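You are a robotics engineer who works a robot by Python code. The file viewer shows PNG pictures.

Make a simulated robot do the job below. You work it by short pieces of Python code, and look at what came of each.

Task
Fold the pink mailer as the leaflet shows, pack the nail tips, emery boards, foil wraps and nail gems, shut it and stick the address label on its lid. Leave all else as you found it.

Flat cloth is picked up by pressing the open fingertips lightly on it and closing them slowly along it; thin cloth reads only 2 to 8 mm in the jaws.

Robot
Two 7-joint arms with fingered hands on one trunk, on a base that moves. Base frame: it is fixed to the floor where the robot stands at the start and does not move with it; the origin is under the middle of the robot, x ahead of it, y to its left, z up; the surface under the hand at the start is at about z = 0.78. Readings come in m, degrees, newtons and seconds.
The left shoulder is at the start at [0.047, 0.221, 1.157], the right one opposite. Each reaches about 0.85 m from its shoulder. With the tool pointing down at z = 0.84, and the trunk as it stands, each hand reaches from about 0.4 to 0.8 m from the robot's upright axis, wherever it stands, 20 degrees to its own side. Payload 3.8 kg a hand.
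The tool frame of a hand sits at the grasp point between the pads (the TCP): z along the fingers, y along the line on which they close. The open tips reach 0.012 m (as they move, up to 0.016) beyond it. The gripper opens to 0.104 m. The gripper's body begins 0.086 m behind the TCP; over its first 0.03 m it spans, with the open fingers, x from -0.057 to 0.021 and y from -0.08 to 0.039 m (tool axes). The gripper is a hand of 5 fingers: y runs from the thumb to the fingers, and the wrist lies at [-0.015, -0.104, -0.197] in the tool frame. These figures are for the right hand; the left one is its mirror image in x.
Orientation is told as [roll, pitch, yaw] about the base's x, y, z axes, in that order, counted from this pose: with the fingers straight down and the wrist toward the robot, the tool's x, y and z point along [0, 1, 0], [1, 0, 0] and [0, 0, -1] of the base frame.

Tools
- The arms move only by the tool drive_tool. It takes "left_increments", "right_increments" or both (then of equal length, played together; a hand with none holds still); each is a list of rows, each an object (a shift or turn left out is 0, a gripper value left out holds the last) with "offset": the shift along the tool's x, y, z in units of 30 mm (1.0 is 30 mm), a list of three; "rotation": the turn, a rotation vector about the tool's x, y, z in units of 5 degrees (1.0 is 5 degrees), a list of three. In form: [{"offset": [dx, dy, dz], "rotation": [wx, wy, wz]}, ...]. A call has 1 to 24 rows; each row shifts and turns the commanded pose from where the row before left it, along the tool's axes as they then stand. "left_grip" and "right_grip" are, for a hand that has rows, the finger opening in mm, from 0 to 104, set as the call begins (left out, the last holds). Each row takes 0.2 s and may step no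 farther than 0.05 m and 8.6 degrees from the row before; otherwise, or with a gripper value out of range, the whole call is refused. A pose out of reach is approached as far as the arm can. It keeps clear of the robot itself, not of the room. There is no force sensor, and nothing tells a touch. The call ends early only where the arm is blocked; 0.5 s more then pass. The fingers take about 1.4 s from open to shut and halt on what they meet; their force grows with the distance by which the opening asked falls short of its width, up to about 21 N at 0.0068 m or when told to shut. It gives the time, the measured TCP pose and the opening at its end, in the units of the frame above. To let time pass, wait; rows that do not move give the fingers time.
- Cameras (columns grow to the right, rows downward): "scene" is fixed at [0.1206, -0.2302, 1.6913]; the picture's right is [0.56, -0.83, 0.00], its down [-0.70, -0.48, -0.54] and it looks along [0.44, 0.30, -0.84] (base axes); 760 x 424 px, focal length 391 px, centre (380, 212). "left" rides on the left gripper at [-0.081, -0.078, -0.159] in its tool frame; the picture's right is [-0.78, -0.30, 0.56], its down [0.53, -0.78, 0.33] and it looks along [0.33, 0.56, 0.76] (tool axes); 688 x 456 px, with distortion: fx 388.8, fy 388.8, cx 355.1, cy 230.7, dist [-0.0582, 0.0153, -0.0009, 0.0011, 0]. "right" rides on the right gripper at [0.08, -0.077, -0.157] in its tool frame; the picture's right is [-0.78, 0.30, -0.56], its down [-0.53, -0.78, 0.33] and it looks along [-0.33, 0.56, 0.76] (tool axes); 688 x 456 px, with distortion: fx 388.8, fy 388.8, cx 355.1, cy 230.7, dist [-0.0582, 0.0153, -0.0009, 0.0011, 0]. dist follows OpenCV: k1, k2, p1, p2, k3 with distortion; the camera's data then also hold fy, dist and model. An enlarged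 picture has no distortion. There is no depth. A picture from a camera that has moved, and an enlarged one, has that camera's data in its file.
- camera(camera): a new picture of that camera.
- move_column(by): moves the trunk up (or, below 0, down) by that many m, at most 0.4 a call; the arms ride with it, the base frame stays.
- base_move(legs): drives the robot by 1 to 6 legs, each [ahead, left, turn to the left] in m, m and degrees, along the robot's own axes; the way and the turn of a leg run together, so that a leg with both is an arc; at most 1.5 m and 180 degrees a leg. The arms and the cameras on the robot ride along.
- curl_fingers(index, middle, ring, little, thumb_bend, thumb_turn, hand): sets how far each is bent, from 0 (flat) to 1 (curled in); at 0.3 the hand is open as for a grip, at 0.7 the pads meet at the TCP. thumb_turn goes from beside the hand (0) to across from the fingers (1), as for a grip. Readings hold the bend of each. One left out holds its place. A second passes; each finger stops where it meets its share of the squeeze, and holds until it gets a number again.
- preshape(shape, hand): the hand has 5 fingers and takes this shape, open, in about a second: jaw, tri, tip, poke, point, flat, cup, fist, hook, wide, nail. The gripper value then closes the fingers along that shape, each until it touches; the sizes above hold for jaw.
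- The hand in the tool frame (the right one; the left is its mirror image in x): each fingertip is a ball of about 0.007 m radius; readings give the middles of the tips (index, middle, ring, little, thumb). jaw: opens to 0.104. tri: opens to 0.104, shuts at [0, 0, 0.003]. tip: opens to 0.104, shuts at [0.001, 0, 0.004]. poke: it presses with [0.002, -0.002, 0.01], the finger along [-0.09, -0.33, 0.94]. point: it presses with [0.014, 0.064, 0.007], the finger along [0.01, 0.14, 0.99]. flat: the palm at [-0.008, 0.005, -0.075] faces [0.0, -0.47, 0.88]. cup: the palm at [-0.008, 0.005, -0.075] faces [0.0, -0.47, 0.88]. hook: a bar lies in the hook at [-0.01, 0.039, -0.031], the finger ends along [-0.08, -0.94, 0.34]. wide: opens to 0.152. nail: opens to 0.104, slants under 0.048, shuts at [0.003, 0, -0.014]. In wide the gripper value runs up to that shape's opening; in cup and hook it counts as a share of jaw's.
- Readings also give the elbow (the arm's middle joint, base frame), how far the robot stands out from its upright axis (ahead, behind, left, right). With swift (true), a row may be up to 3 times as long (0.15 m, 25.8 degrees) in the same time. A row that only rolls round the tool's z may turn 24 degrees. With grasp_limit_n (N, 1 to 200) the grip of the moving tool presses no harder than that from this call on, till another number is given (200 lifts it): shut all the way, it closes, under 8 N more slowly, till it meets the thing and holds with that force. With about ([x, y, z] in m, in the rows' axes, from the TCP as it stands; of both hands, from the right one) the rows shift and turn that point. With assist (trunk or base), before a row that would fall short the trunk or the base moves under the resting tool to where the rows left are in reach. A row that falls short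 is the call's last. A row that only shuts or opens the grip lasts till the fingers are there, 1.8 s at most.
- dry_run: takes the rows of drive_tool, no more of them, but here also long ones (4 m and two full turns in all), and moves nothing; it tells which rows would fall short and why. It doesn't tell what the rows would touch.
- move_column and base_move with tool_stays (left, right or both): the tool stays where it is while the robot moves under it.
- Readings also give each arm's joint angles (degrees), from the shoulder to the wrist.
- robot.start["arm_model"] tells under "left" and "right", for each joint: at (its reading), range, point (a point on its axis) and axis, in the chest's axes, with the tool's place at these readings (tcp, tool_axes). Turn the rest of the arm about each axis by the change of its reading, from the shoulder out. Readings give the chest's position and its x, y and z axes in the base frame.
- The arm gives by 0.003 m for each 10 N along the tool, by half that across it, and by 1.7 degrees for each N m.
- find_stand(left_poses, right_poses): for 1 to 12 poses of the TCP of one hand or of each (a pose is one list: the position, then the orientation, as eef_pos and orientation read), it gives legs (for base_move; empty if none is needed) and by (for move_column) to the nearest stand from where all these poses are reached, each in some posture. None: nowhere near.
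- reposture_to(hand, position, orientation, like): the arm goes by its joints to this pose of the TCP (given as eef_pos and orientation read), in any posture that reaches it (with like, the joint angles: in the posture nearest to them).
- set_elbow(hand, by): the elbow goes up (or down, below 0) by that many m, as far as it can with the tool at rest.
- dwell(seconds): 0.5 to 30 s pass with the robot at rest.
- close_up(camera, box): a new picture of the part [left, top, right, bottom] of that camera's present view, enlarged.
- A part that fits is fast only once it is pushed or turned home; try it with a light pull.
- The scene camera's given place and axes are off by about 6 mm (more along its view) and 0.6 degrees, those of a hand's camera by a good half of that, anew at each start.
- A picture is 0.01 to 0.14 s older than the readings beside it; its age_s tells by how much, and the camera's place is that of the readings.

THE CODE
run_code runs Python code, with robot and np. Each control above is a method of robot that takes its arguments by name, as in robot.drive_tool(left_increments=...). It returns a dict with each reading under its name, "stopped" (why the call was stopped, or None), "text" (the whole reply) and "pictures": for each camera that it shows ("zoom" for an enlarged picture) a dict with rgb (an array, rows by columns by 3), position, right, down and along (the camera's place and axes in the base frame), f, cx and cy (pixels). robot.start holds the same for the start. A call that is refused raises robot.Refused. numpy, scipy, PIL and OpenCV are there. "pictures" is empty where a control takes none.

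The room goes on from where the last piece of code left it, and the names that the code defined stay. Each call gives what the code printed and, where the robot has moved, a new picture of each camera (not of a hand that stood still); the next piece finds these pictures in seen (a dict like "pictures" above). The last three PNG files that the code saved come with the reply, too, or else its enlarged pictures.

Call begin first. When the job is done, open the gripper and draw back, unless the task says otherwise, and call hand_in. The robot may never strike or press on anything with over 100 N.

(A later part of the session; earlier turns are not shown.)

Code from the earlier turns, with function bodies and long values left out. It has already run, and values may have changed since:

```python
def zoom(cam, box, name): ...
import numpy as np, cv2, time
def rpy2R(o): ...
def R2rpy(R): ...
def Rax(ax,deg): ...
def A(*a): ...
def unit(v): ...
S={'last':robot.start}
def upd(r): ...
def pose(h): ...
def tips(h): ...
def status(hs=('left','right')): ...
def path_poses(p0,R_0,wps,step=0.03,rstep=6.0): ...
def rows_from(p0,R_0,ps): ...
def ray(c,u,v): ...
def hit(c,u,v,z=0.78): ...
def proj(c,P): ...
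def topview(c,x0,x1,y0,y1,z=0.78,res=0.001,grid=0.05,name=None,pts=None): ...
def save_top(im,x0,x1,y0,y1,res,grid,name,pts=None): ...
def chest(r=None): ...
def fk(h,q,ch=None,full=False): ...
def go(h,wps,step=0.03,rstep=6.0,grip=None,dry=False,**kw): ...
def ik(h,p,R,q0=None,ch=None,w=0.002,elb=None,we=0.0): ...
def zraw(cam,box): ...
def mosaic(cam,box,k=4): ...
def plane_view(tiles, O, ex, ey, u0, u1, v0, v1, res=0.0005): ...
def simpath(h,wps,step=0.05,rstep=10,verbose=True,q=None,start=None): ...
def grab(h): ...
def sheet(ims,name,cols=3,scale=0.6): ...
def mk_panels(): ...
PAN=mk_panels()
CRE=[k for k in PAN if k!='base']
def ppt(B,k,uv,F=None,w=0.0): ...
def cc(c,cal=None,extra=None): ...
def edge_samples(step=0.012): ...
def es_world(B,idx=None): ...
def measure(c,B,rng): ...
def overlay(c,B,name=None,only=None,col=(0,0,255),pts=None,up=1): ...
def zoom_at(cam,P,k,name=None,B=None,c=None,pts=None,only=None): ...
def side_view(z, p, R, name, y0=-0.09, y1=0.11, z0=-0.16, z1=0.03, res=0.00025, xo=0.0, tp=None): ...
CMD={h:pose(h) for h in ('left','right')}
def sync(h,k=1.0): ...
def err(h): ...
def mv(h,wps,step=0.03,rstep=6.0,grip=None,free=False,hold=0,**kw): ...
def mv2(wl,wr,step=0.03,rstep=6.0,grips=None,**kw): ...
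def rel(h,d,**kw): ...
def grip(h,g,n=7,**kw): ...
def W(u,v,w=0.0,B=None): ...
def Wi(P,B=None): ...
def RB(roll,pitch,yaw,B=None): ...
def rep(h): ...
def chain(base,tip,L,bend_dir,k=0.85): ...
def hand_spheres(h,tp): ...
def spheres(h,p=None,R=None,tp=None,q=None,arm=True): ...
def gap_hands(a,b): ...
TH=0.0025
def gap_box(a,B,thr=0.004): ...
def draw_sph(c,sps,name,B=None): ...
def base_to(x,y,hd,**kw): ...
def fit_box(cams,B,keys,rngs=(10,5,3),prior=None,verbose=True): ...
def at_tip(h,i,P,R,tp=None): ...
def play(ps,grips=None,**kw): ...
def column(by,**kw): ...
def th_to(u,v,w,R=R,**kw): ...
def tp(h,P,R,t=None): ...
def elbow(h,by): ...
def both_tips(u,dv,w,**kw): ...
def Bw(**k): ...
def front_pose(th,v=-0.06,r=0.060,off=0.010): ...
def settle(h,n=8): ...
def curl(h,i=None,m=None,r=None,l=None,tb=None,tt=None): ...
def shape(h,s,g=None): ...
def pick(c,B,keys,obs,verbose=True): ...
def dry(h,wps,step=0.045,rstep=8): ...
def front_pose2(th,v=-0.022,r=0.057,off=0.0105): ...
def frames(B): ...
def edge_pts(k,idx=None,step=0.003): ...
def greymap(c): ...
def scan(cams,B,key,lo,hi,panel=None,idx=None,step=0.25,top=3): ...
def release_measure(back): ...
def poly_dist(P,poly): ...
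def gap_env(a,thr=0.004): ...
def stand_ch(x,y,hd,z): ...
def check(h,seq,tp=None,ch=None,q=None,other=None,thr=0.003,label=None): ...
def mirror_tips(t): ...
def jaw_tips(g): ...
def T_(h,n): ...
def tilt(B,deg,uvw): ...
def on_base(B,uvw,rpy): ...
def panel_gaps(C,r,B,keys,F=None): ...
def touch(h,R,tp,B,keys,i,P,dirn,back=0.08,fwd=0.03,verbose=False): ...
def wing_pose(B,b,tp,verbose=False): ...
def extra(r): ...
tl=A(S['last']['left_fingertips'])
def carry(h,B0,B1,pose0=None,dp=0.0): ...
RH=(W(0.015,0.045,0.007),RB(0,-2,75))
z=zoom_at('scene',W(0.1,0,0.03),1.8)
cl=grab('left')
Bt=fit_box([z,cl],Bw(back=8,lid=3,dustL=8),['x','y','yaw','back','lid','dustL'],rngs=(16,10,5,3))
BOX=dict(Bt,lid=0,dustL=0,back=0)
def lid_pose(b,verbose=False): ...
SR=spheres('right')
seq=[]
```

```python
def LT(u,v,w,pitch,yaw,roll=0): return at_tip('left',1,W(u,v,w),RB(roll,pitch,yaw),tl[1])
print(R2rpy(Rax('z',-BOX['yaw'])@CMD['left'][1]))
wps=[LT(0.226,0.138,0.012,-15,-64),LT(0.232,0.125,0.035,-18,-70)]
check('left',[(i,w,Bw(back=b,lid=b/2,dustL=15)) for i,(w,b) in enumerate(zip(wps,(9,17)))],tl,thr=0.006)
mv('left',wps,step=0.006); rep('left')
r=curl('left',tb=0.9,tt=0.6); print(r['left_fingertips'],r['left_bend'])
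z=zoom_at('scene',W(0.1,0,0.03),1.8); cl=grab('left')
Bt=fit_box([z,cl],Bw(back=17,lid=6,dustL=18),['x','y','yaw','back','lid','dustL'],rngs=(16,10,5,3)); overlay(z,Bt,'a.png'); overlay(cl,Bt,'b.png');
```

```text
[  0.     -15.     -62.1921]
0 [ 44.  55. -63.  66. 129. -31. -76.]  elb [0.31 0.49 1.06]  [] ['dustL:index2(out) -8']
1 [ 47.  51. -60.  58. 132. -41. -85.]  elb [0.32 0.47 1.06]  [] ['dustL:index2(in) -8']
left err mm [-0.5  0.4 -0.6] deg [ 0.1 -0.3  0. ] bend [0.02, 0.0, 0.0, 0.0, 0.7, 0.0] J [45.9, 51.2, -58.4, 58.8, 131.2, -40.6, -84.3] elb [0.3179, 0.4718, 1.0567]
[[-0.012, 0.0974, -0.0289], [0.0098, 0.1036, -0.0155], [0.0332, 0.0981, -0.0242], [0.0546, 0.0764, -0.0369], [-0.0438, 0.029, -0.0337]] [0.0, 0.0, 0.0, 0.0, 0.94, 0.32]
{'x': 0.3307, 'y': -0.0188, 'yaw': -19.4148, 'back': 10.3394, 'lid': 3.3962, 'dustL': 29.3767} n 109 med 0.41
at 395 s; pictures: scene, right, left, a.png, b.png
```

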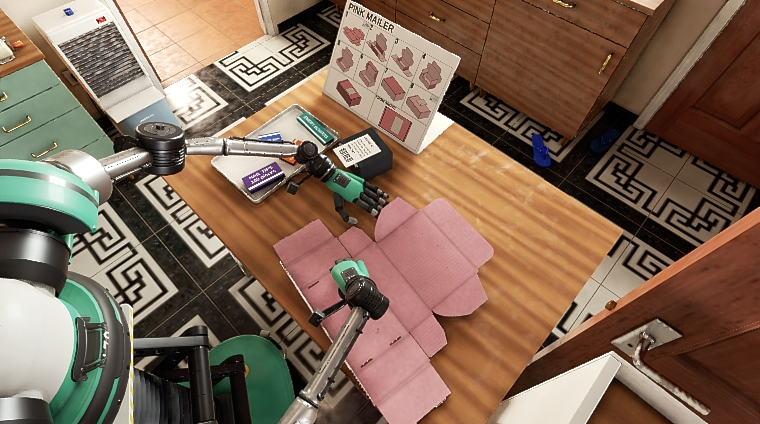

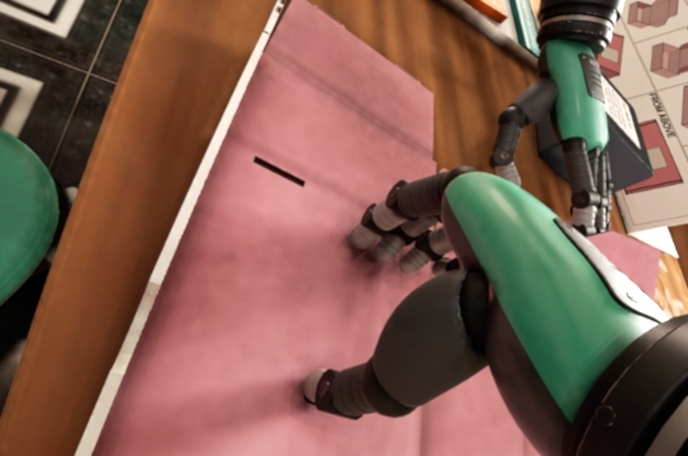

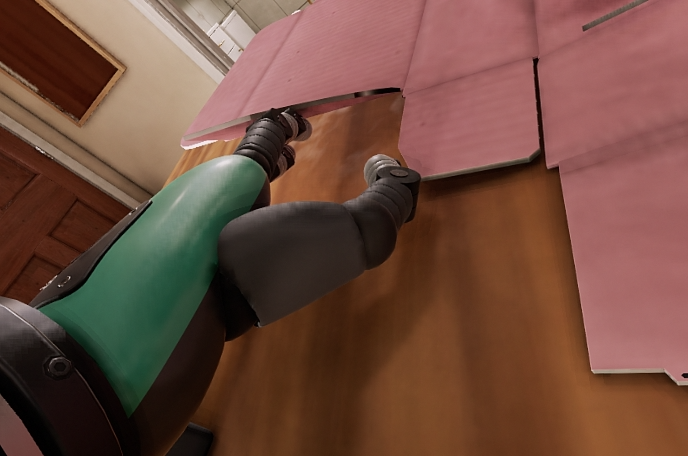

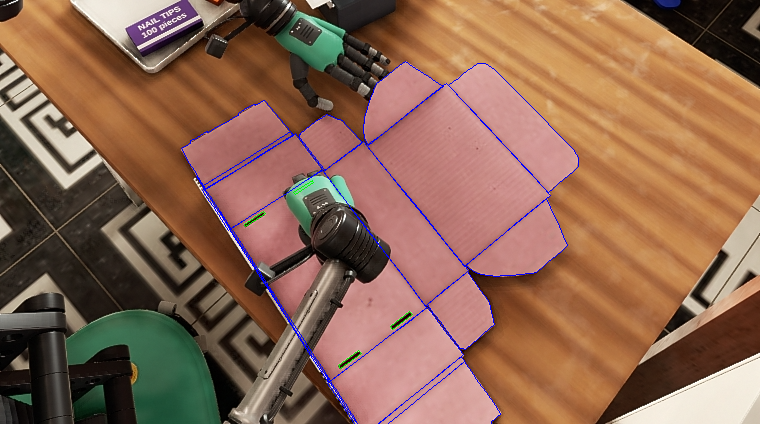

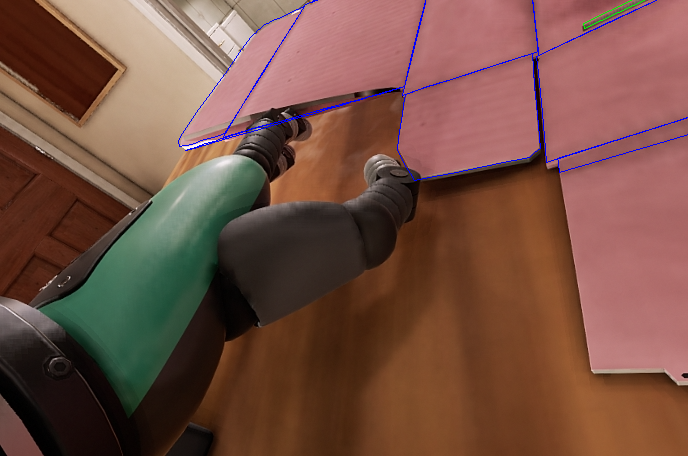

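```python
BOX=dict(Bt,lid=0,dustL=0,back=0)
r=settle('left'); print(r['left_bend'],r['left_fingertips'])
p,R_=CMD['right']; mv('right',(p,Rax(R_[:,0],-2.5)@R_ if (Rax(R_[:,0],-2.5)@R_)[2,1]<R_[2,1] else Rax(R_[:,0],2.5)@R_)); print(Wi(tips('right')),R2rpy(CMD['right'][1])); rep('right')
print(Wi(tips('left')))
wps=[LT(0.22,0.147,0.018,-15,-66),LT(0.218,0.135,0.012,-15,-68),LT(0.218,0.10,0.012,-15,-70)]
check('left',[(i,w,Bw(back=b,lid=b/3,dustL=25)) for i,(w,b) in enumerate(zip(wps,(7,8,11)))],thr=0.006)
```

```text
[0.0, 0.0, 0.0, 0.0, 0.95, 0.32] [[-0.011, 0.0971, -0.0287], [0.0098, 0.1036, -0.0155], [0.0332, 0.0981, -0.0242], [0.0546, 0.0764, -0.0369], [-0.0458, 0.0276, -0.0317]]
[[0.0114 0.0905 0.0079]
 [0.0277 0.0877 0.0079]
 [0.0447 0.0858 0.0111]
 [0.0587 0.0845 0.0246]
 [0.0005 0.0136 0.0078]] [ 0.   0.5 60.4]
right err mm [-0.5 -1.4  4.7] deg [ 0.2 -0.2  0. ] bend [0.44, 0.44, 0.43, 0.44, 0.45, 0.98] J [50.0, 3.4, -52.9, 63.2, 67.1, -71.0, -59.1] elb [-0.011, -0.0914, 1.0068]
[[0.1946 0.1486 0.041 ]
 [0.2178 0.148  0.0305]
 [0.2357 0.165  0.0371]
 [0.2449 0.1962 0.0426]
 [0.1369 0.195  0.0242]]
0 [ 48.  49. -61.  56. 129. -42. -83.]  elb [0.32 0.46 1.06]  [] ['bearL:thumb3(in) 5', 'dustL:index3(out) -7']
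1 [ 49.  47. -61.  52. 129. -44. -85.]  elb [0.32 0.45 1.05]  ['table:thumb3 1'] ['bearL:thumb3(in) -4', 'dustL:index3(out) -7']
2 [ 51.  43. -62.  50. 127. -44. -84.]  elb [0.33 0.43 1.05]  ['table:thumb3 1'] ['lid:index3(out) -7', 'bearL:thumb3(out) -8', 'dustL:middle1(out) -8']
at 396 s; pictures: scene, right
```

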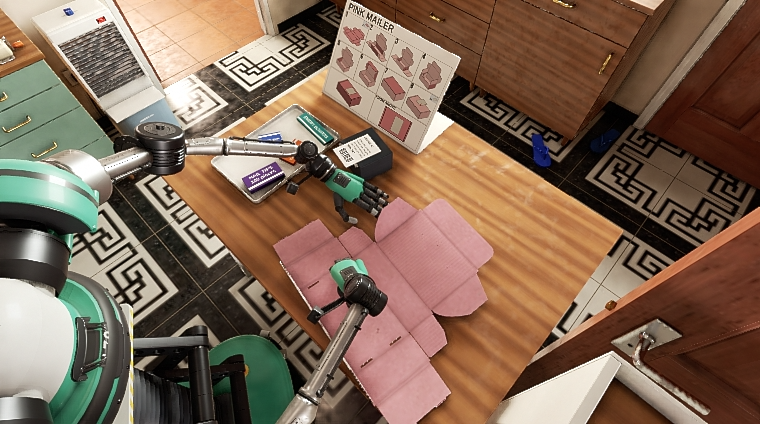

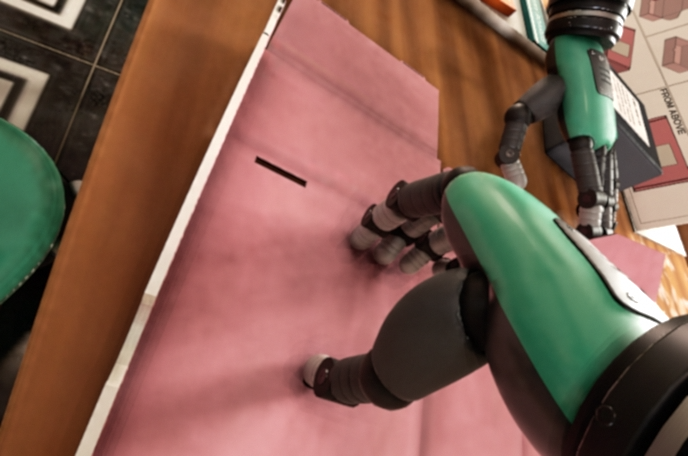

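```python
for yaw in (-55,-62,-70):
    wps=[LT(0.235,0.147,0.022,-15,yaw),LT(0.25,0.135,0.013,-15,yaw),LT(0.252,0.095,0.013,-15,yaw)]
    check('left',[(yaw,w,Bw(back=b,lid=b/3,dustL=25)) for i,(w,b) in enumerate(zip(wps,(7,8,10)))],thr=0.006)
    print(Wi(wps[-1][0]+A(S['last']['left_fingertips'])@wps[-1][1].T))
```

```text
-55 [ 48.  55. -67.  68. 124. -26. -67.]  elb [0.32 0.48 1.07]  [] ['bearL:thumb3(in) 4', 'dustL:index3(out) -7']
-55 [ 49.  49. -66.  61. 124. -27. -69.]  elb [0.32 0.46 1.06]  ['table:thumb3 2'] ['bearL:thumb2(in) -4', 'dustL:index2(in) -8']
-55 [ 53.  46. -71.  61. 121. -24. -62.]  elb [0.33 0.44 1.06]  ['table:thumb3 2'] ['lid:index3(out) -7', 'bearL:thumb2(in) -8', 'dustL:middle1(in) -9']
[[0.2272 0.0914 0.0202]
 [0.2498 0.0954 0.0092]
 [0.2646 0.115  0.0161]
 [0.2682 0.1471 0.0228]
 [0.1617 0.1274 0.0068]]
-62 [ 49.  50. -62.  57. 128. -38. -78.]  elb [0.32 0.46 1.06]  [] ['dustL:index3(in) -7']
-62 [ 51.  44. -62.  49. 127. -40. -81.]  elb [0.33 0.43 1.05]  ['table:thumb3 2'] ['bearL:thumb2(in) 5', 'dustL:index2(in) -8']
-62 [ 53.  41. -64.  49. 125. -37. -77.]  elb [0.33 0.42 1.05]  ['table:thumb3 2'] ['lid:index3(out) -7', 'bearL:thumb2(in) -5', 'dustL:middle1(out) -8']
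[[0.2269 0.0944 0.0202]
 [0.2499 0.0956 0.0092]
 [0.267  0.1133 0.0161]
 [0.2745 0.1447 0.0228]
 [0.1663 0.1382 0.0068]]
-70 [ 54.  42. -60.  40. 129. -52. -90.]  elb [0.33 0.42 1.06]  ['DISP:palm 8'] ['dustL:index3(out) -7']
-70 [ 58.  33. -60.  25. 129. -56. -96.]  elb [0.33 0.37 1.06]  ['table:thumb3 2', 'DISP:palm -2'] ['dustL:index2(in) -8']
-70 [ 59.  31. -61.  27. 128. -52. -92.]  elb [0.33 0.36 1.06]  ['table:thumb3 2', 'DISP:wrist 11'] ['lid:index3(out) -7', 'bearL:thumb2(in) 4', 'dustL:index1(in) -9']
[[0.2271 0.0979 0.0202]
 [0.25   0.0959 0.0092]
 [0.2694 0.111  0.0161]
 [0.2812 0.1411 0.0228]
 [0.1731 0.1497 0.0068]]
at 396 s; pictures: none, as the robot has not moved
```

```python
mv('left',[LT(0.235,0.147,0.022,-15,-63),LT(0.25,0.135,0.012,-15,-63)],step=0.006)
mv('left',[LT(0.252,0.115,0.011,-15,-64),LT(0.252,0.10,0.013,-17,-64)],step=0.005); rep('left')
z=zoom_at('scene',W(0.1,0,0.03),1.8); cl=grab('left')
Bt=fit_box([z,cl],Bw(back=10,lid=4,dustL=28),['x','y','yaw','back','lid','dustL'],rngs=(16,10,5,3)); overlay(z,Bt,'a.png'); overlay(cl,Bt,'b.png');
print(Wi(tips('left'),Bt))
```

```text
left err mm [-0.2  0.6 -0.1] deg [0.1 0.1 0.3] bend [0.0, 0.0, 0.0, 0.0, 0.89, 0.32] J [52.7, 39.0, -62.0, 43.8, 129.3, -40.7, -84.4] elb [0.328, 0.4066, 1.0466]
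{'x': 0.3202, 'y': -0.0188, 'yaw': -25.4249, 'back': 4.8344, 'lid': 6.6701, 'dustL': 398.5453} n 114 med 0.59
[[0.2246 0.1299 0.0202]
 [0.2483 0.1312 0.0129]
 [0.2632 0.1505 0.0155]
 [0.2682 0.1827 0.0213]
 [0.1589 0.1681 0.0032]]
at 400 s; pictures: scene, right, left, a.png, b.png
```

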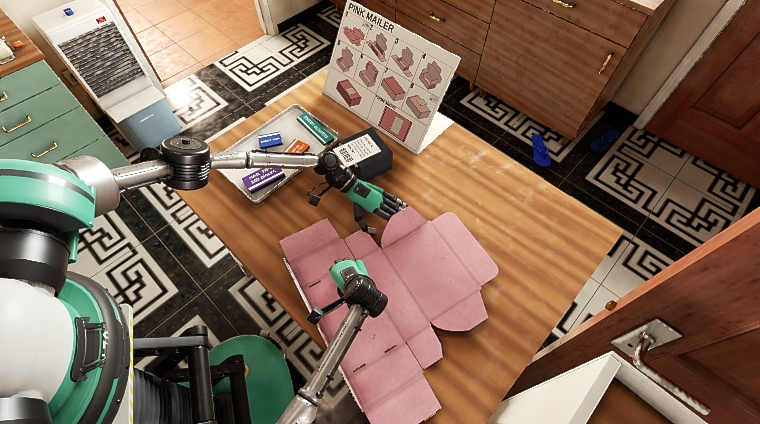

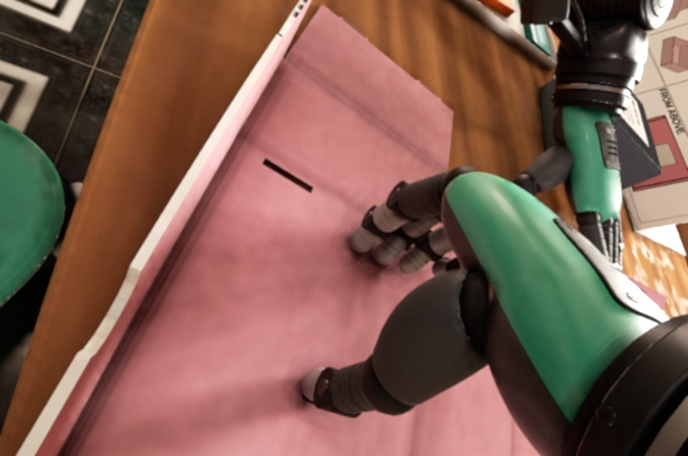

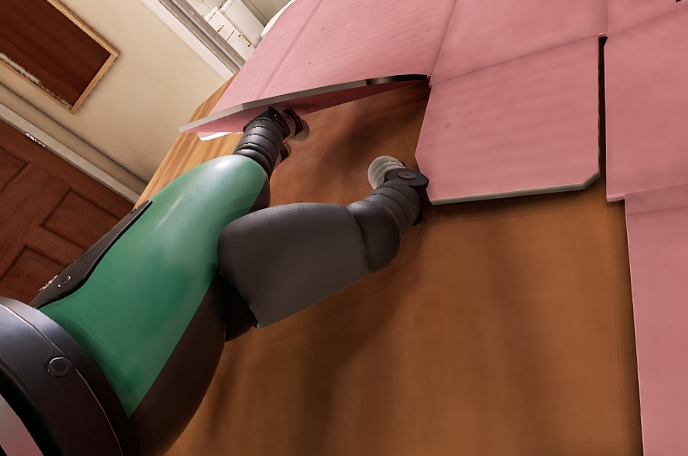

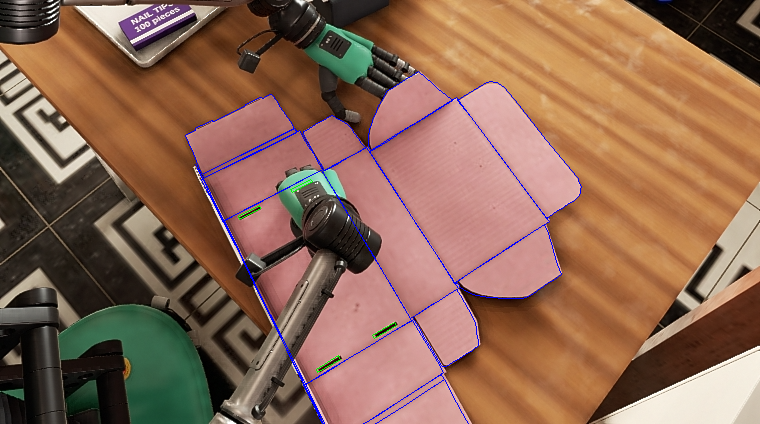

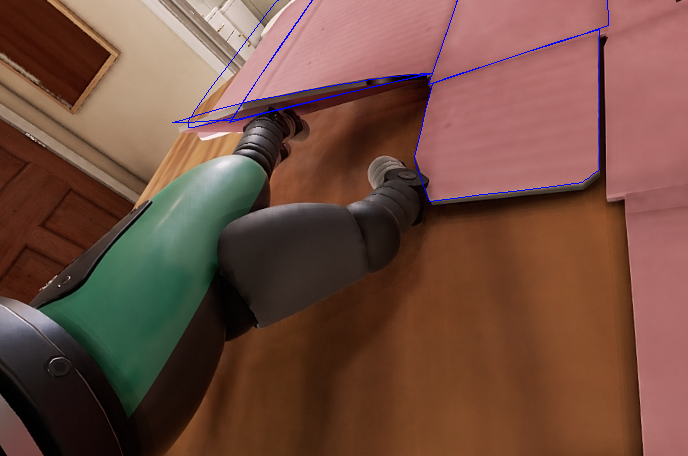

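```python
Bt['dustL']-=360
zl=zraw('left',[160,40,450,232]); zl=dict(zl,cam='left')
zs=zoom_at('scene',ppt(Bt,'lid',[(0.22,0.1)])[0],4)
Bt=fit_box([z,zs,cl,zl],dict(Bt,back=5,lid=2,dustL=38),['x','y','yaw','back','lid','dustL','tuck'],rngs=(8,5,3))
overlay(zl,Bt,'a.png',pts=tips('left')); overlay(zs,Bt,'b.png',pts=tips('left'))
print(gap_box(spheres('left'),Bt,0.02), Wi(tips('left'),Bt))
```

```text
{'x': 0.3223, 'y': -0.0205, 'yaw': -24.7908, 'back': 3.8663, 'lid': 4.2579, 'dustL': 41.2268, 'tuck': 1.9086} n 164 med 0.32
['lid:index3(in) 13', 'bearL:thumb2(in) -4', 'dustL:index1(in) -8'] [[0.2234 0.128  0.0202]
 [0.2472 0.1291 0.0129]
 [0.2622 0.1483 0.0155]
 [0.2676 0.1803 0.0213]
 [0.1581 0.1669 0.0032]]
at 400 s; pictures: a.png, b.png
```

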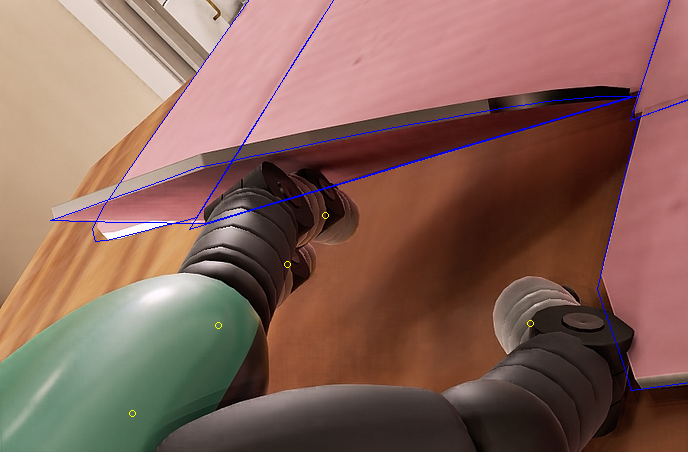

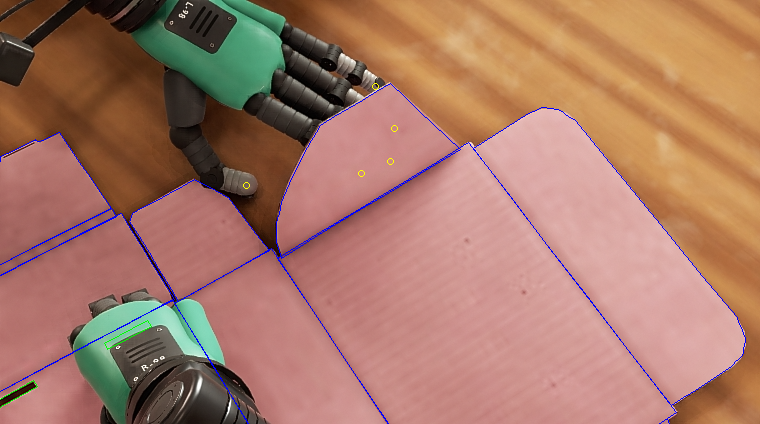

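```python
BOX=dict(Bt,lid=0,dustL=0,back=0,tuck=0)
print(R2rpy(Rax('z',-BOX['yaw'])@CMD['left'][1]))
for yaw in (-60,-66):
    wps=[LT(0.257,0.129,0.010,-15,yaw),LT(0.262,0.115,0.0065,-15,yaw),LT(0.262,0.09,0.0065,-15,yaw),LT(0.255,0.085,0.03,-20,yaw),LT(0.24,0.08,0.06,-28,yaw)]
    check('left',[(yaw,w,Bw(back=b,lid=l,dustL=42)) for i,(w,b,l) in enumerate(zip(wps,(4,4,5,11,19),(4,4,4,7,10)))],tl,thr=0.006)
```

```text
[  0.    -17.    -58.624]
-60 [ 56.  34. -63.  34. 128. -46. -87.]  elb [0.33 0.38 1.05]  [] ['dustL:index1(out) -4']
-60 [ 58.  31. -63.  30. 128. -46. -88.]  elb [0.33 0.36 1.05]  ['table:middle3 2'] ['lid:index3(out) -2', 'dustL:index1(in) -8']
-60 [ 58.  30. -64.  32. 127. -43. -85.]  elb [0.33 0.35 1.05]  ['table:middle3 2'] ['lid:middle2(out) -8', 'dustL:thumb2(in) -10']
-60 [ 54.  34. -61.  41. 130. -41. -86.]  elb [0.32 0.38 1.04]  [] ['lid:middle2(in) -8', 'dustL:index1(out) -9']
-60 [ 48.  37. -54.  50. 135. -39. -92.]  elb [0.32 0.41 1.03]  [] ['lid:middle2(out) -8', 'dustL:index1(out) -9']
-66 [  63.   24.  -59.   11.  127.  -58. -100.] UNREACH 0.005 1.3 elb [0.33 0.32 1.07]  ['DISP:wrist -4'] ['dustL:index2(out) -1']
-66 [ 63.  22. -58.  11. 126. -56. -99.] UNREACH 0.007 1.9 elb [0.32 0.31 1.07]  ['table:middle3 2', 'DISP:wrist -0'] ['lid:index3(out) 1', 'dustL:index2(out) -8']
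-66 [ 63.  20. -58.  11. 125. -54. -98.] UNREACH 0.006 1.6 elb [0.32 0.3  1.06]  ['table:middle3 2', 'DISP:wrist 13'] ['lid:middle2(in) -8', 'dustL:index1(in) -9']
-66 [  62.   20.  -55.   11.  128.  -57. -101.]  elb [0.32 0.3  1.06]  [] ['lid:middle2(in) -8', 'dustL:thumb2(in) -10']
-66 [ 53.  30. -51.  34. 132. -52. -99.]  elb [0.32 0.37 1.04]  [] ['lid:middle2(out) -8', 'dustL:index1(in) -9']
at 400 s; pictures: none, as the robot has not moved
```

```python
keepR=CMD['right']
upd(robot.preshape(shape='flat',hand='left')); settle('left'); r=curl('left',i=0.06); tl2=A(r['left_fingertips']); print(tl2)
rel('right',(0,0,0.004))
keepR=CMD['right']; keepL=CMD['left']
base_to(-0.04,0.215,-37,tool_stays='both'); status()
print('drift',(CMD['right'][0]-keepR[0])*1000,(CMD['left'][0]-keepL[0])*1000)
mv('right',(CMD['right'][0]*A(1,1,0)+A(0,0,0.7885),None),step=0.003); rep('right'); print(Wi(tips('right')))
z=zoom_at('scene',W(0.1,0,0.03),1.8); cl=grab('left')
Bt=fit_box([z,cl],Bt,['x','y','yaw','back','lid','dustL'],rngs=(10,5,3)); overlay(z,Bt,'a.png'); print(Wi(tips('left'),Bt))
```

```text
[[-0.0109  0.0901 -0.0168]
 [ 0.0107  0.1055 -0.0195]
 [ 0.0332  0.0981 -0.0242]
 [ 0.0546  0.0764 -0.0369]
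 [-0.0396  0.0573 -0.0469]]
[-0.0387, 0.2163, -36.9] None
left [0.5778, 0.0821, 0.7475] [0.1, -16.8, -83.5] open 0.0372 fingers J [45.7, 49.3, -63.0, 64.3, 126.7, -31.6, -77.1] elb [0.3647, 0.4478, 1.0507]
right [0.3544, 0.0235, 0.7953] [0.1, 0.3, 60.4] open 0.0728 jaw J [43.1, 11.1, -53.8, 79.9, 64.6, -72.0, -51.9] elb [-0.0078, -0.1226, 0.9812]
t 407.5 stopped None base [-0.0387, 0.2163, -36.9] chest [-0.0445, 0.2198, 1.203]
drift [-2.4588 -2.2659  0.8   ] [-1.4916 -3.685  -0.0008]
right err mm [0.5 0.2 7.1] deg [ 0.3 -0.4  0. ] bend [0.43, 0.44, 0.43, 0.44, 0.41, 0.99] J [43.1, 10.9, -53.8, 79.5, 64.8, -71.6, -52.4] elb [-0.0084, -0.1231, 0.9844]
[[0.0082 0.0965 0.0087]
 [0.025  0.0943 0.0092]
 [0.0423 0.0934 0.0118]
 [0.0563 0.0934 0.0253]
 [0.0067 0.0102 0.0084]]
{'x': 0.3179, 'y': -0.021, 'yaw': -26.9509, 'back': 0.5195, 'lid': 3.6914, 'dustL': 32.8941} n 102 med 0.24
[[0.2204 0.1361 0.0065]
 [0.2461 0.1363 0.0136]
 [0.2602 0.1558 0.016 ]
 [0.2646 0.188  0.0219]
 [0.1744 0.1551 0.0259]]
at 409 s; pictures: scene, left, a.png
```

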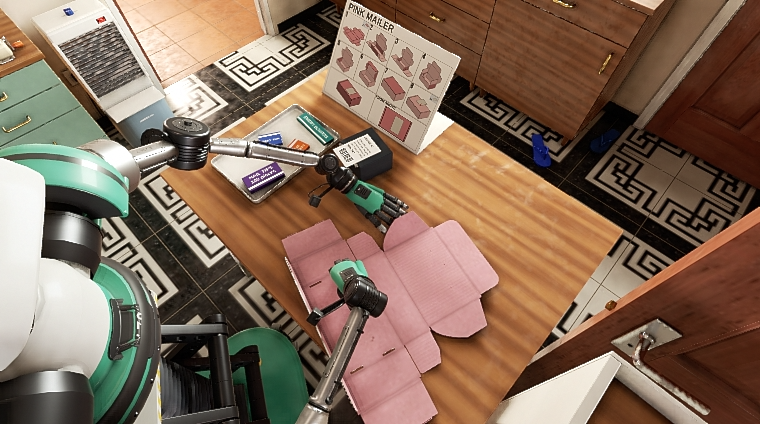

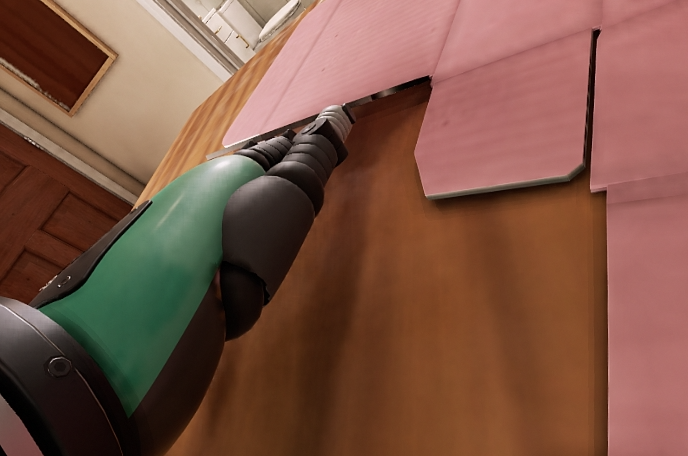

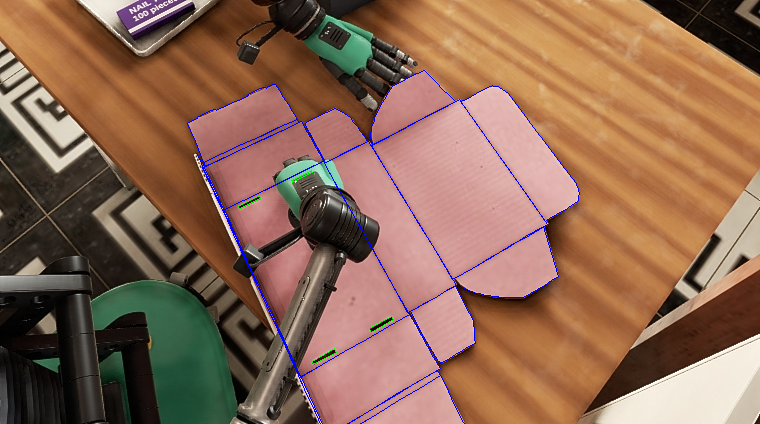

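```python
BOX=dict(Bt,lid=0,back=0,tuck=0,dustL=20)
mv('left',[(CMD['left'][0]+Rax('z',BOX['yaw'])@A(-0.03,0.05,0.008),None),(CMD['left'][0]+Rax('z',BOX['yaw'])@A(-0.07,0.10,0.09),None)],step=0.012)
rel('right',(0,0,0.03),step=0.01); rel('right',(0,0,0.09))
z=zoom_at('scene',W(0.07,0),1.8); BOX=fit_box([z],BOX,['x','y','yaw','dustL'],rngs=(10,5,3))
pin=on_base(BOX,(-0.0775,-0.025,0.040),(0,0,0))
dry('right',[(pin[0]+A(0,0,0.08),pin[1]),pin])
mv('right',(pin[0]+A(0,0,0.08),pin[1]),grip=45,free=True)
BOX['front']=scan([z,grab('right')],BOX,'front',75,105)
mv('right',pin,step=0.015,free=True)
grip('right',0,9,grasp_limit_n=200); r=settle('right'); print(r['right_opening'],r['right_fingertips']); rep('right')
z=zoom_at('scene',W(0.07,0),1.8); BOX=fit_box([z],BOX,['x','y','yaw','dustL'],rngs=(14,8,4)); overlay(z,BOX,'a.png');
```

```text
{'x': 0.3177, 'y': -0.0212, 'yaw': -27.021, 'dustL': 28.5702} n 88 med 0.08
right 13 every row is in reach
front [(np.float64(84.8), np.float32(0.38)), (np.float64(76.5), np.float32(0.03)), (np.float64(104.5), np.float32(0.01))]
0.0002 [[0.0052, 0.005, 0.0034], [-0.0115, 0.0047, 0.0045], [-0.0273, 0.0015, 0.0006], [-0.0422, 0.0013, -0.0115], [0.001, -0.0083, 0.0021]]
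right err mm [ 0.7 -1.2 -1.1] deg [0.  0.1 0.2] bend [0.71, 0.71, 0.71, 0.72, 0.69, 1.0] J [17.3, 26.1, -54.9, 125.9, -2.6, -86.3, 50.3] elb [-0.1496, -0.11, 0.9386]
{'x': 0.3188, 'y': -0.0285, 'yaw': -31.8389, 'dustL': -330.1959} n 101 med 0.19
at 424 s; pictures: scene, right, left, a.png
```

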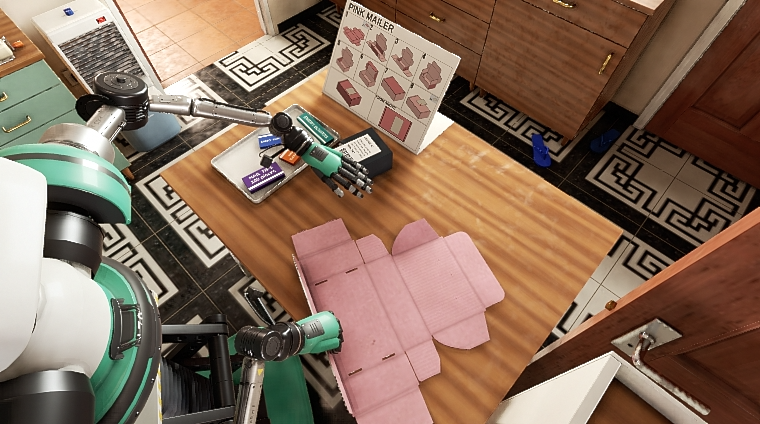

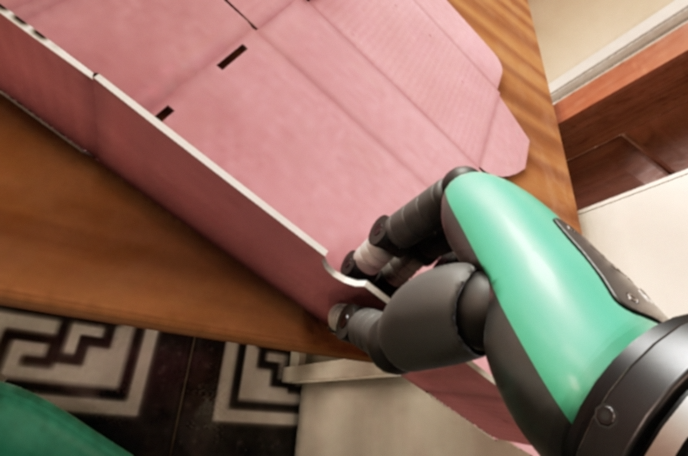

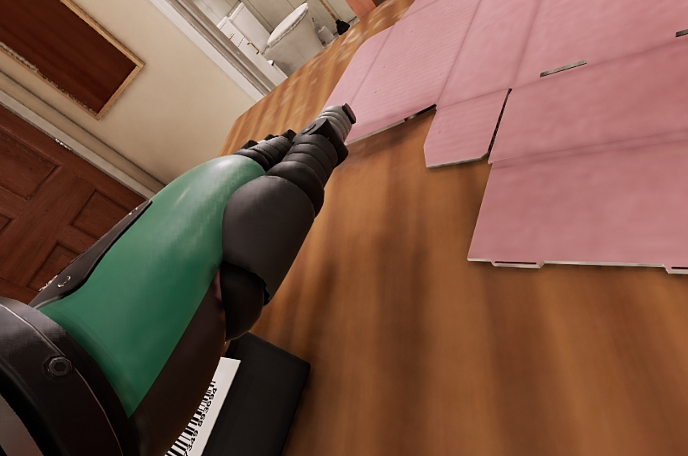

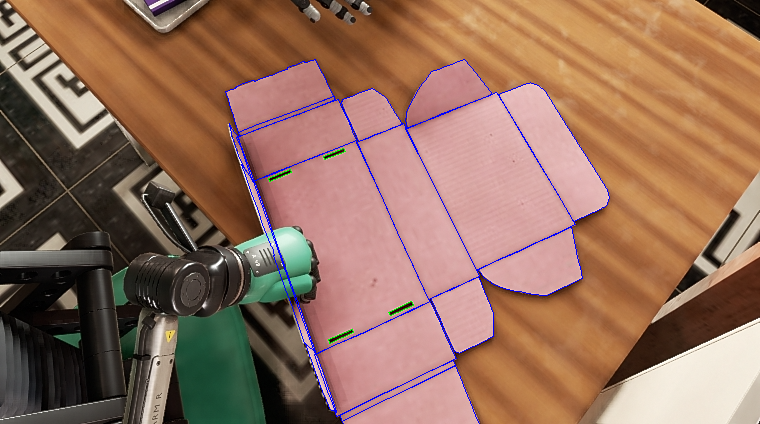

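```python
BOX['dustL']=29.0
P0=CMD['right']; B0=dict(BOX)
BA=Bw(yaw=-5.0,x=0.33,y=-0.005)
mv('left',(CMD['left'][0]+A(-0.03,0.07,0.06),None),free=True)
wps=[carry('right',B0,tilt(BOX,1.5,(0.362,0,-TH)),P0),carry('right',B0,tilt(BA,1.5,(0.362,0,-TH)),P0)]
dry('right',wps); mv('right',wps,step=0.008,rstep=2.5); rep('right')
z=zoom_at('scene',W(0.07,0,0,BA),1.8); B1=fit_box([z],tilt(BA,1.5,(0.362,0,-TH)),['x','y','yaw'],rngs=(20,12,6,3)); overlay(z,B1,'a.png');
P1=CMD['right']
def nose(d,lift): return carry('right',B1,dict(tilt(B1,-d,(-0.076,0,-TH)),z=tilt(B1,-d,(-0.076,0,-TH))['z']+lift),P1)
wps=[nose(10,0.003),nose(20,0.006),nose(30,0.01)]
dry('right',wps); mv('right',wps,step=0.008,rstep=2.5); rep('right')
z=zoom_at('scene',W(0.07,0,0.04,B1),1.8,'b.png')
```

```text
right 5 every row is in reach
right err mm [ 0.1  0.7 -0. ] deg [-0.2 -0.3  0.2] bend [0.7, 0.71, 0.73, 0.72, 0.7, 1.0] J [24.2, 33.9, -50.8, 124.3, 23.1, -73.4, 24.7] elb [-0.1488, -0.1563, 0.9642]
{'x': 0.3314, 'y': -0.0295, 'yaw': 0.8148} n 12 med 0.11
right 6 every row is in reach
right err mm [0.6 0.9 0.2] deg [-0.1  0.   0. ] bend [0.7, 0.71, 0.72, 0.72, 0.7, 1.0] J [-5.8, 45.8, -40.5, 130.7, -10.2, -27.9, 38.9] elb [-0.2783, -0.1286, 0.9838]
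at 432 s; pictures: scene, right, left, a.png, b.png
```

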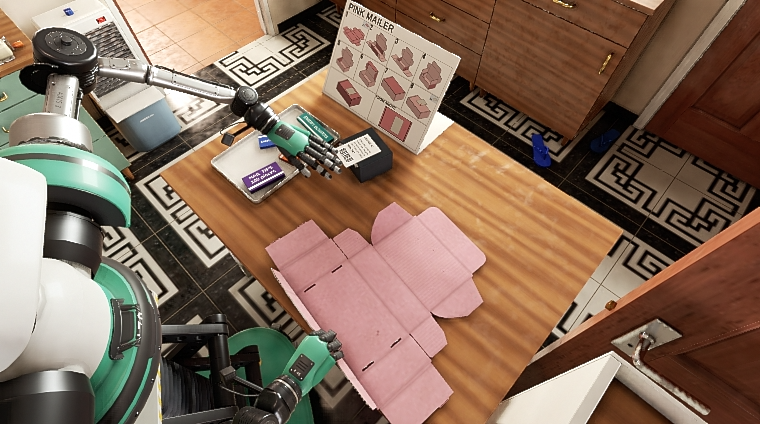

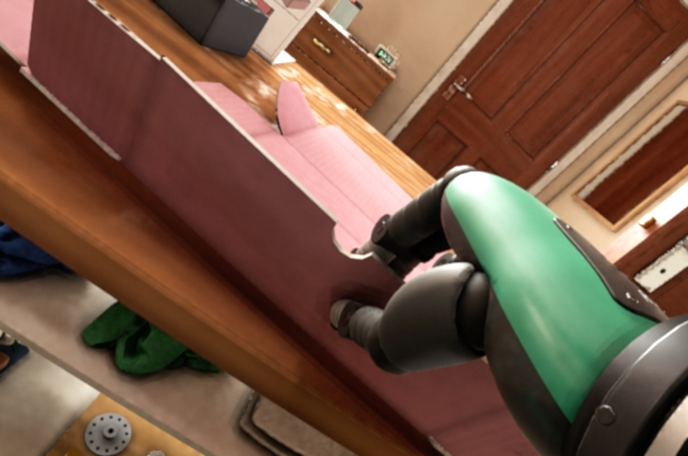

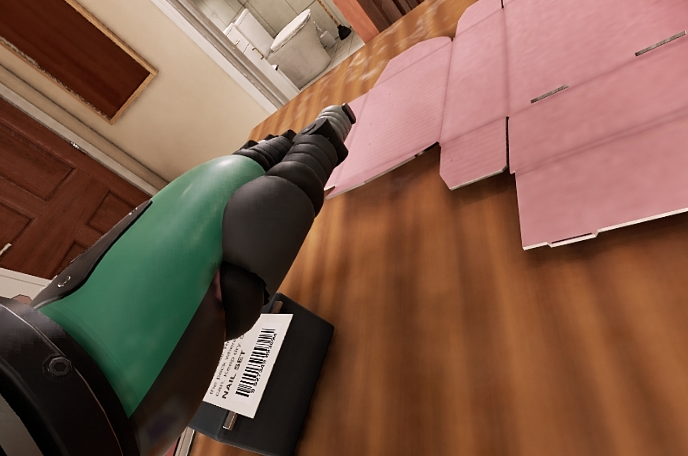

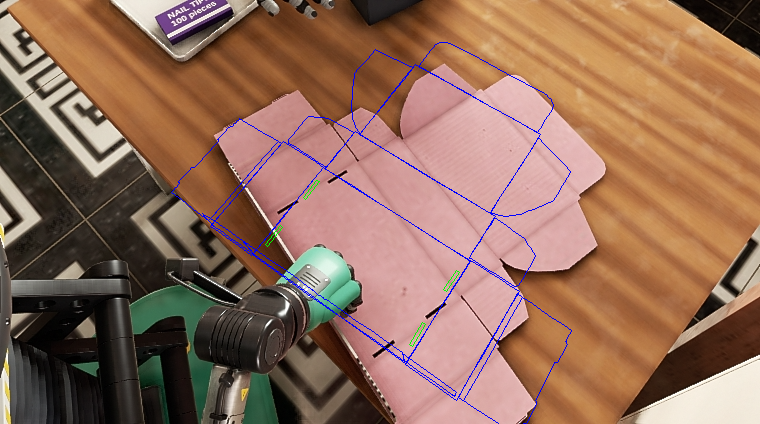

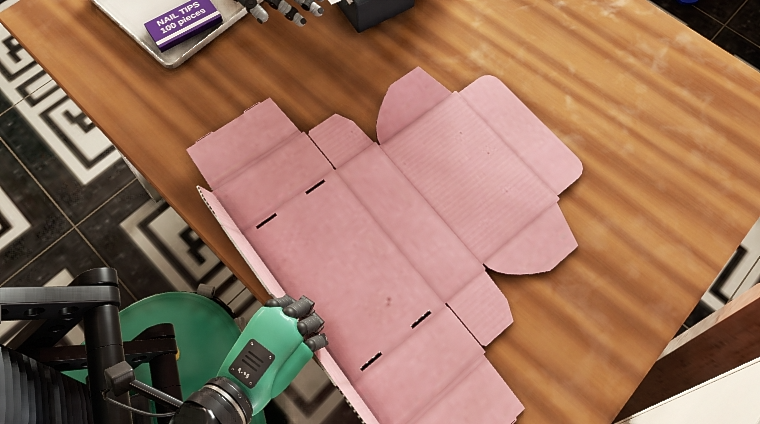

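```python
from scipy.optimize import minimize
def pinkmask(c):
    im=c['rgb'].astype(np.float32)+3; r,g,b=im[...,0],im[...,1],im[...,2]
    pink=(r>g*1.10)&(b>g*0.93)&(r>60)
    bg=(b<g*0.8)&(r>g*1.15)
    return pink.astype(np.float32)-bg.astype(np.float32)
def render_mask(k,B,shape_,s=1.0):
    m=np.zeros(shape_,np.uint8); F=frames(B)
    for n,P in PAN.items():
        Wd=ppt(B,n,P['pts'],F)
        if ((Wd-k['position'])@k['along']).min()<0.03: continue
        cv2.fillPoly(m,[np.round(proj(k,Wd)*s*16).astype(np.int32)],255,cv2.LINE_AA,4)
    return m
def coarse(c,B,keys,spread=None,n=6):
    k=cc(c); s=0.5; pm=cv2.resize(pinkmask(c),None,fx=s,fy=s,interpolation=cv2.INTER_AREA); pm=pm-0.1*(pm==0)
    sc_=A([0.01 if q in 'xyz' else 3.0 for q in keys]); x0=A([B.get(q,0) for q in keys])
    def f(x):
        B2=dict(B); B2.update(zip(keys,x0+x*sc_)); return -(render_mask(k,B2,pm.shape,s)*pm).sum()/255+0.5*(x**2).sum()
    r=minimize(f,np.zeros(len(keys)),method='Nelder-Mead',options=dict(initial_simplex=np.vstack([np.zeros(len(keys)),np.eye(len(keys))*2]),maxfev=150*len(keys),xatol=0.03,fatol=0.5))
    B=dict(B); B.update(zip(keys,map(float,x0+r.x*sc_))); return B
def refit(cams,B,keys=('x','y','yaw'),more=(),name=None):
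    if isinstance(cams,dict): cams=[cams]
    B=coarse(cams[0],B,list(keys)); B=fit_box(cams,B,list(keys)+list(more),rngs=(6,4,3))
    for k in CRE: B[k]=(B[k]+180)%360-180
    if name: overlay(cams[0],B,name)
    return B
cl=grab('left'); cr=grab('right')
Bt=refit([z,cl,cr],dict(BOX,x=0.33,y=-0.03,yaw=-18,z=0.795,pitch=-3),('x','y','yaw'),('z','pitch','roll','back','lid'),'a.png')
scan([z,cr],Bt,'front',45,100); overlay(cl,Bt,'b.png');
```

```text
{'x': 0.3223, 'y': -0.023, 'yaw': -16.8489, 'z': 0.7764, 'pitch': -11.6187, 'roll': 2.9726, 'back': -13.8824, 'lid': 2.088} n 154 med 0.46
front [(np.float64(86.8), np.float32(0.15)), (np.float64(92.2), np.float32(0.04)), (np.float64(81.5), np.float32(0.03))]
at 432 s; pictures: a.png, b.png
```

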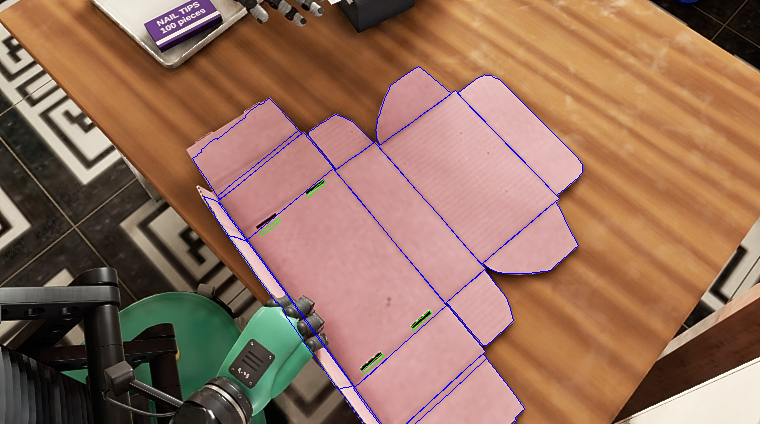

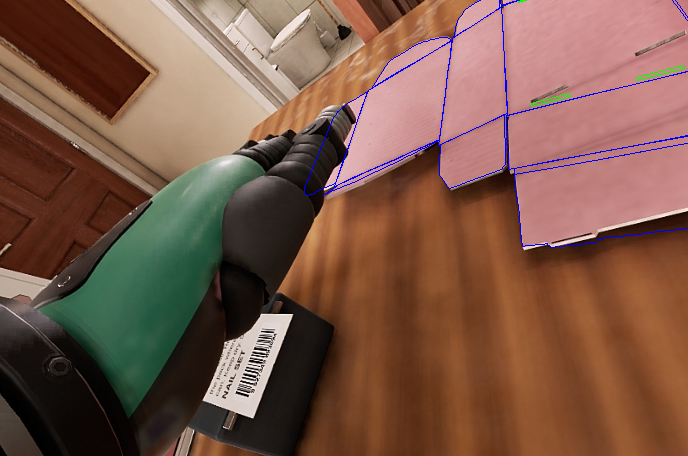

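```python
mv('right',[nose(20,0.006),nose(10,0.003),P1],step=0.01,rstep=3); rep('right')
r=curl('left',i=0.03,tb=1.0,tt=1.0); print(r['left_bend'],r['left_fingertips'])
z=zoom_at('scene',W(0.07,0,0,Bt),1.8)
B1=refit([z],dict(Bt,z=0.792,pitch=1.5,roll=0,back=0,lid=0,front=86),name='a.png')
zoom_at('scene',pose('left')[0]+A(0,0,0.04),4,'b.png');
```

```text
right err mm [-0.3  1.1  1.2] deg [-0.1 -0.4  0.2] bend [0.7, 0.71, 0.72, 0.72, 0.7, 1.0] J [25.3, 34.7, -51.9, 124.7, 23.5, -73.2, 25.9] elb [-0.1468, -0.1609, 0.9704]
[0.04, 0.0, 0.0, 0.0, 0.98, 0.05] [[-0.0108, 0.0933, -0.0212], [0.0116, 0.1064, -0.0201], [0.0332, 0.0981, -0.0242], [0.0546, 0.0764, -0.0369], [-0.0405, 0.0419, -0.0495]]
{'x': 0.3284, 'y': -0.0224, 'yaw': -15.6393} n 86 med 0.57
at 437 s; pictures: scene, right, left, a.png, b.png
```

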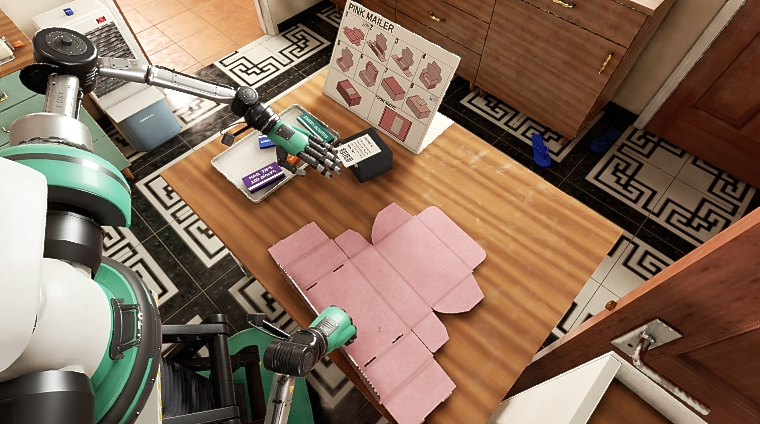

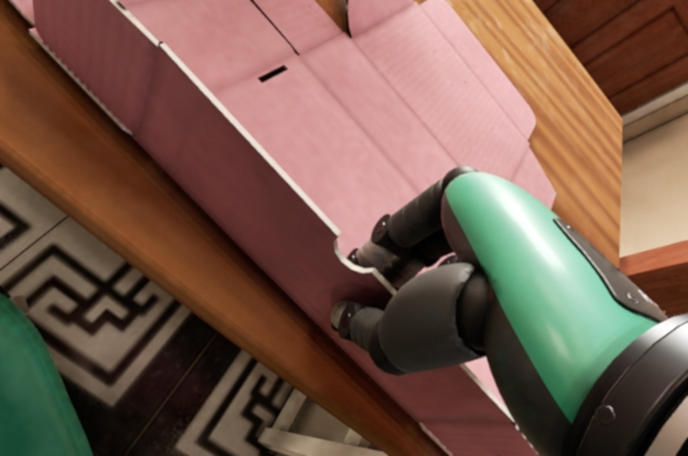

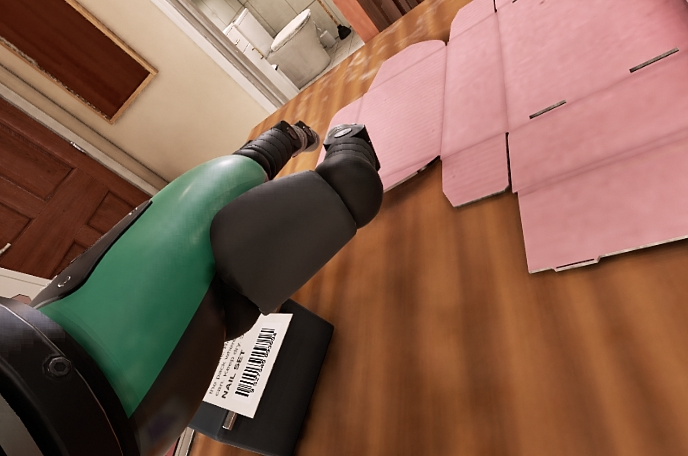

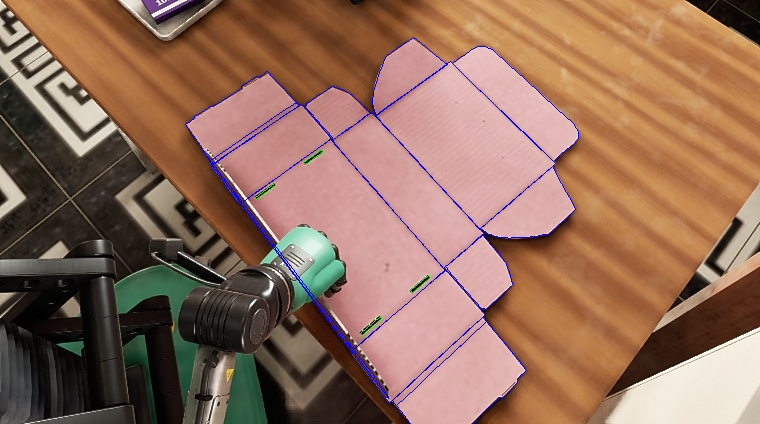

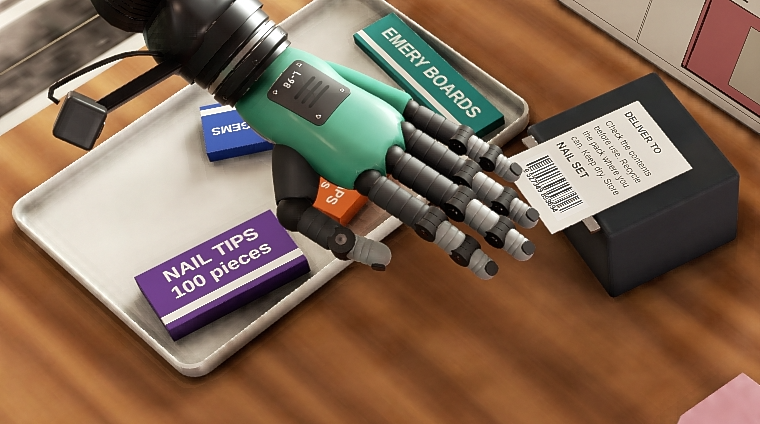

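```python
r=curl('left',tt=1.0); print(r['left_bend'],r['left_fingertips'][4])
r=curl('left',tb=0.6); print(r['left_bend'],r['left_fingertips'][4])
r=curl('left',tb=1.0); print(r['left_bend'],r['left_fingertips'][4])
zoom_at('scene',pose('left')[0]+A(0,0,0.04),4,'b.png');
```

```text
[0.04, 0.0, 0.0, 0.0, 0.98, 0.05] [-0.0405, 0.0418, -0.048]
[0.04, 0.0, 0.0, 0.0, 0.38, 0.35] [-0.0647, -0.0211, -0.015]
[0.04, 0.0, 0.0, 0.0, 0.99, 0.05] [-0.0408, 0.0418, -0.0479]
at 447 s; pictures: scene, b.png
```

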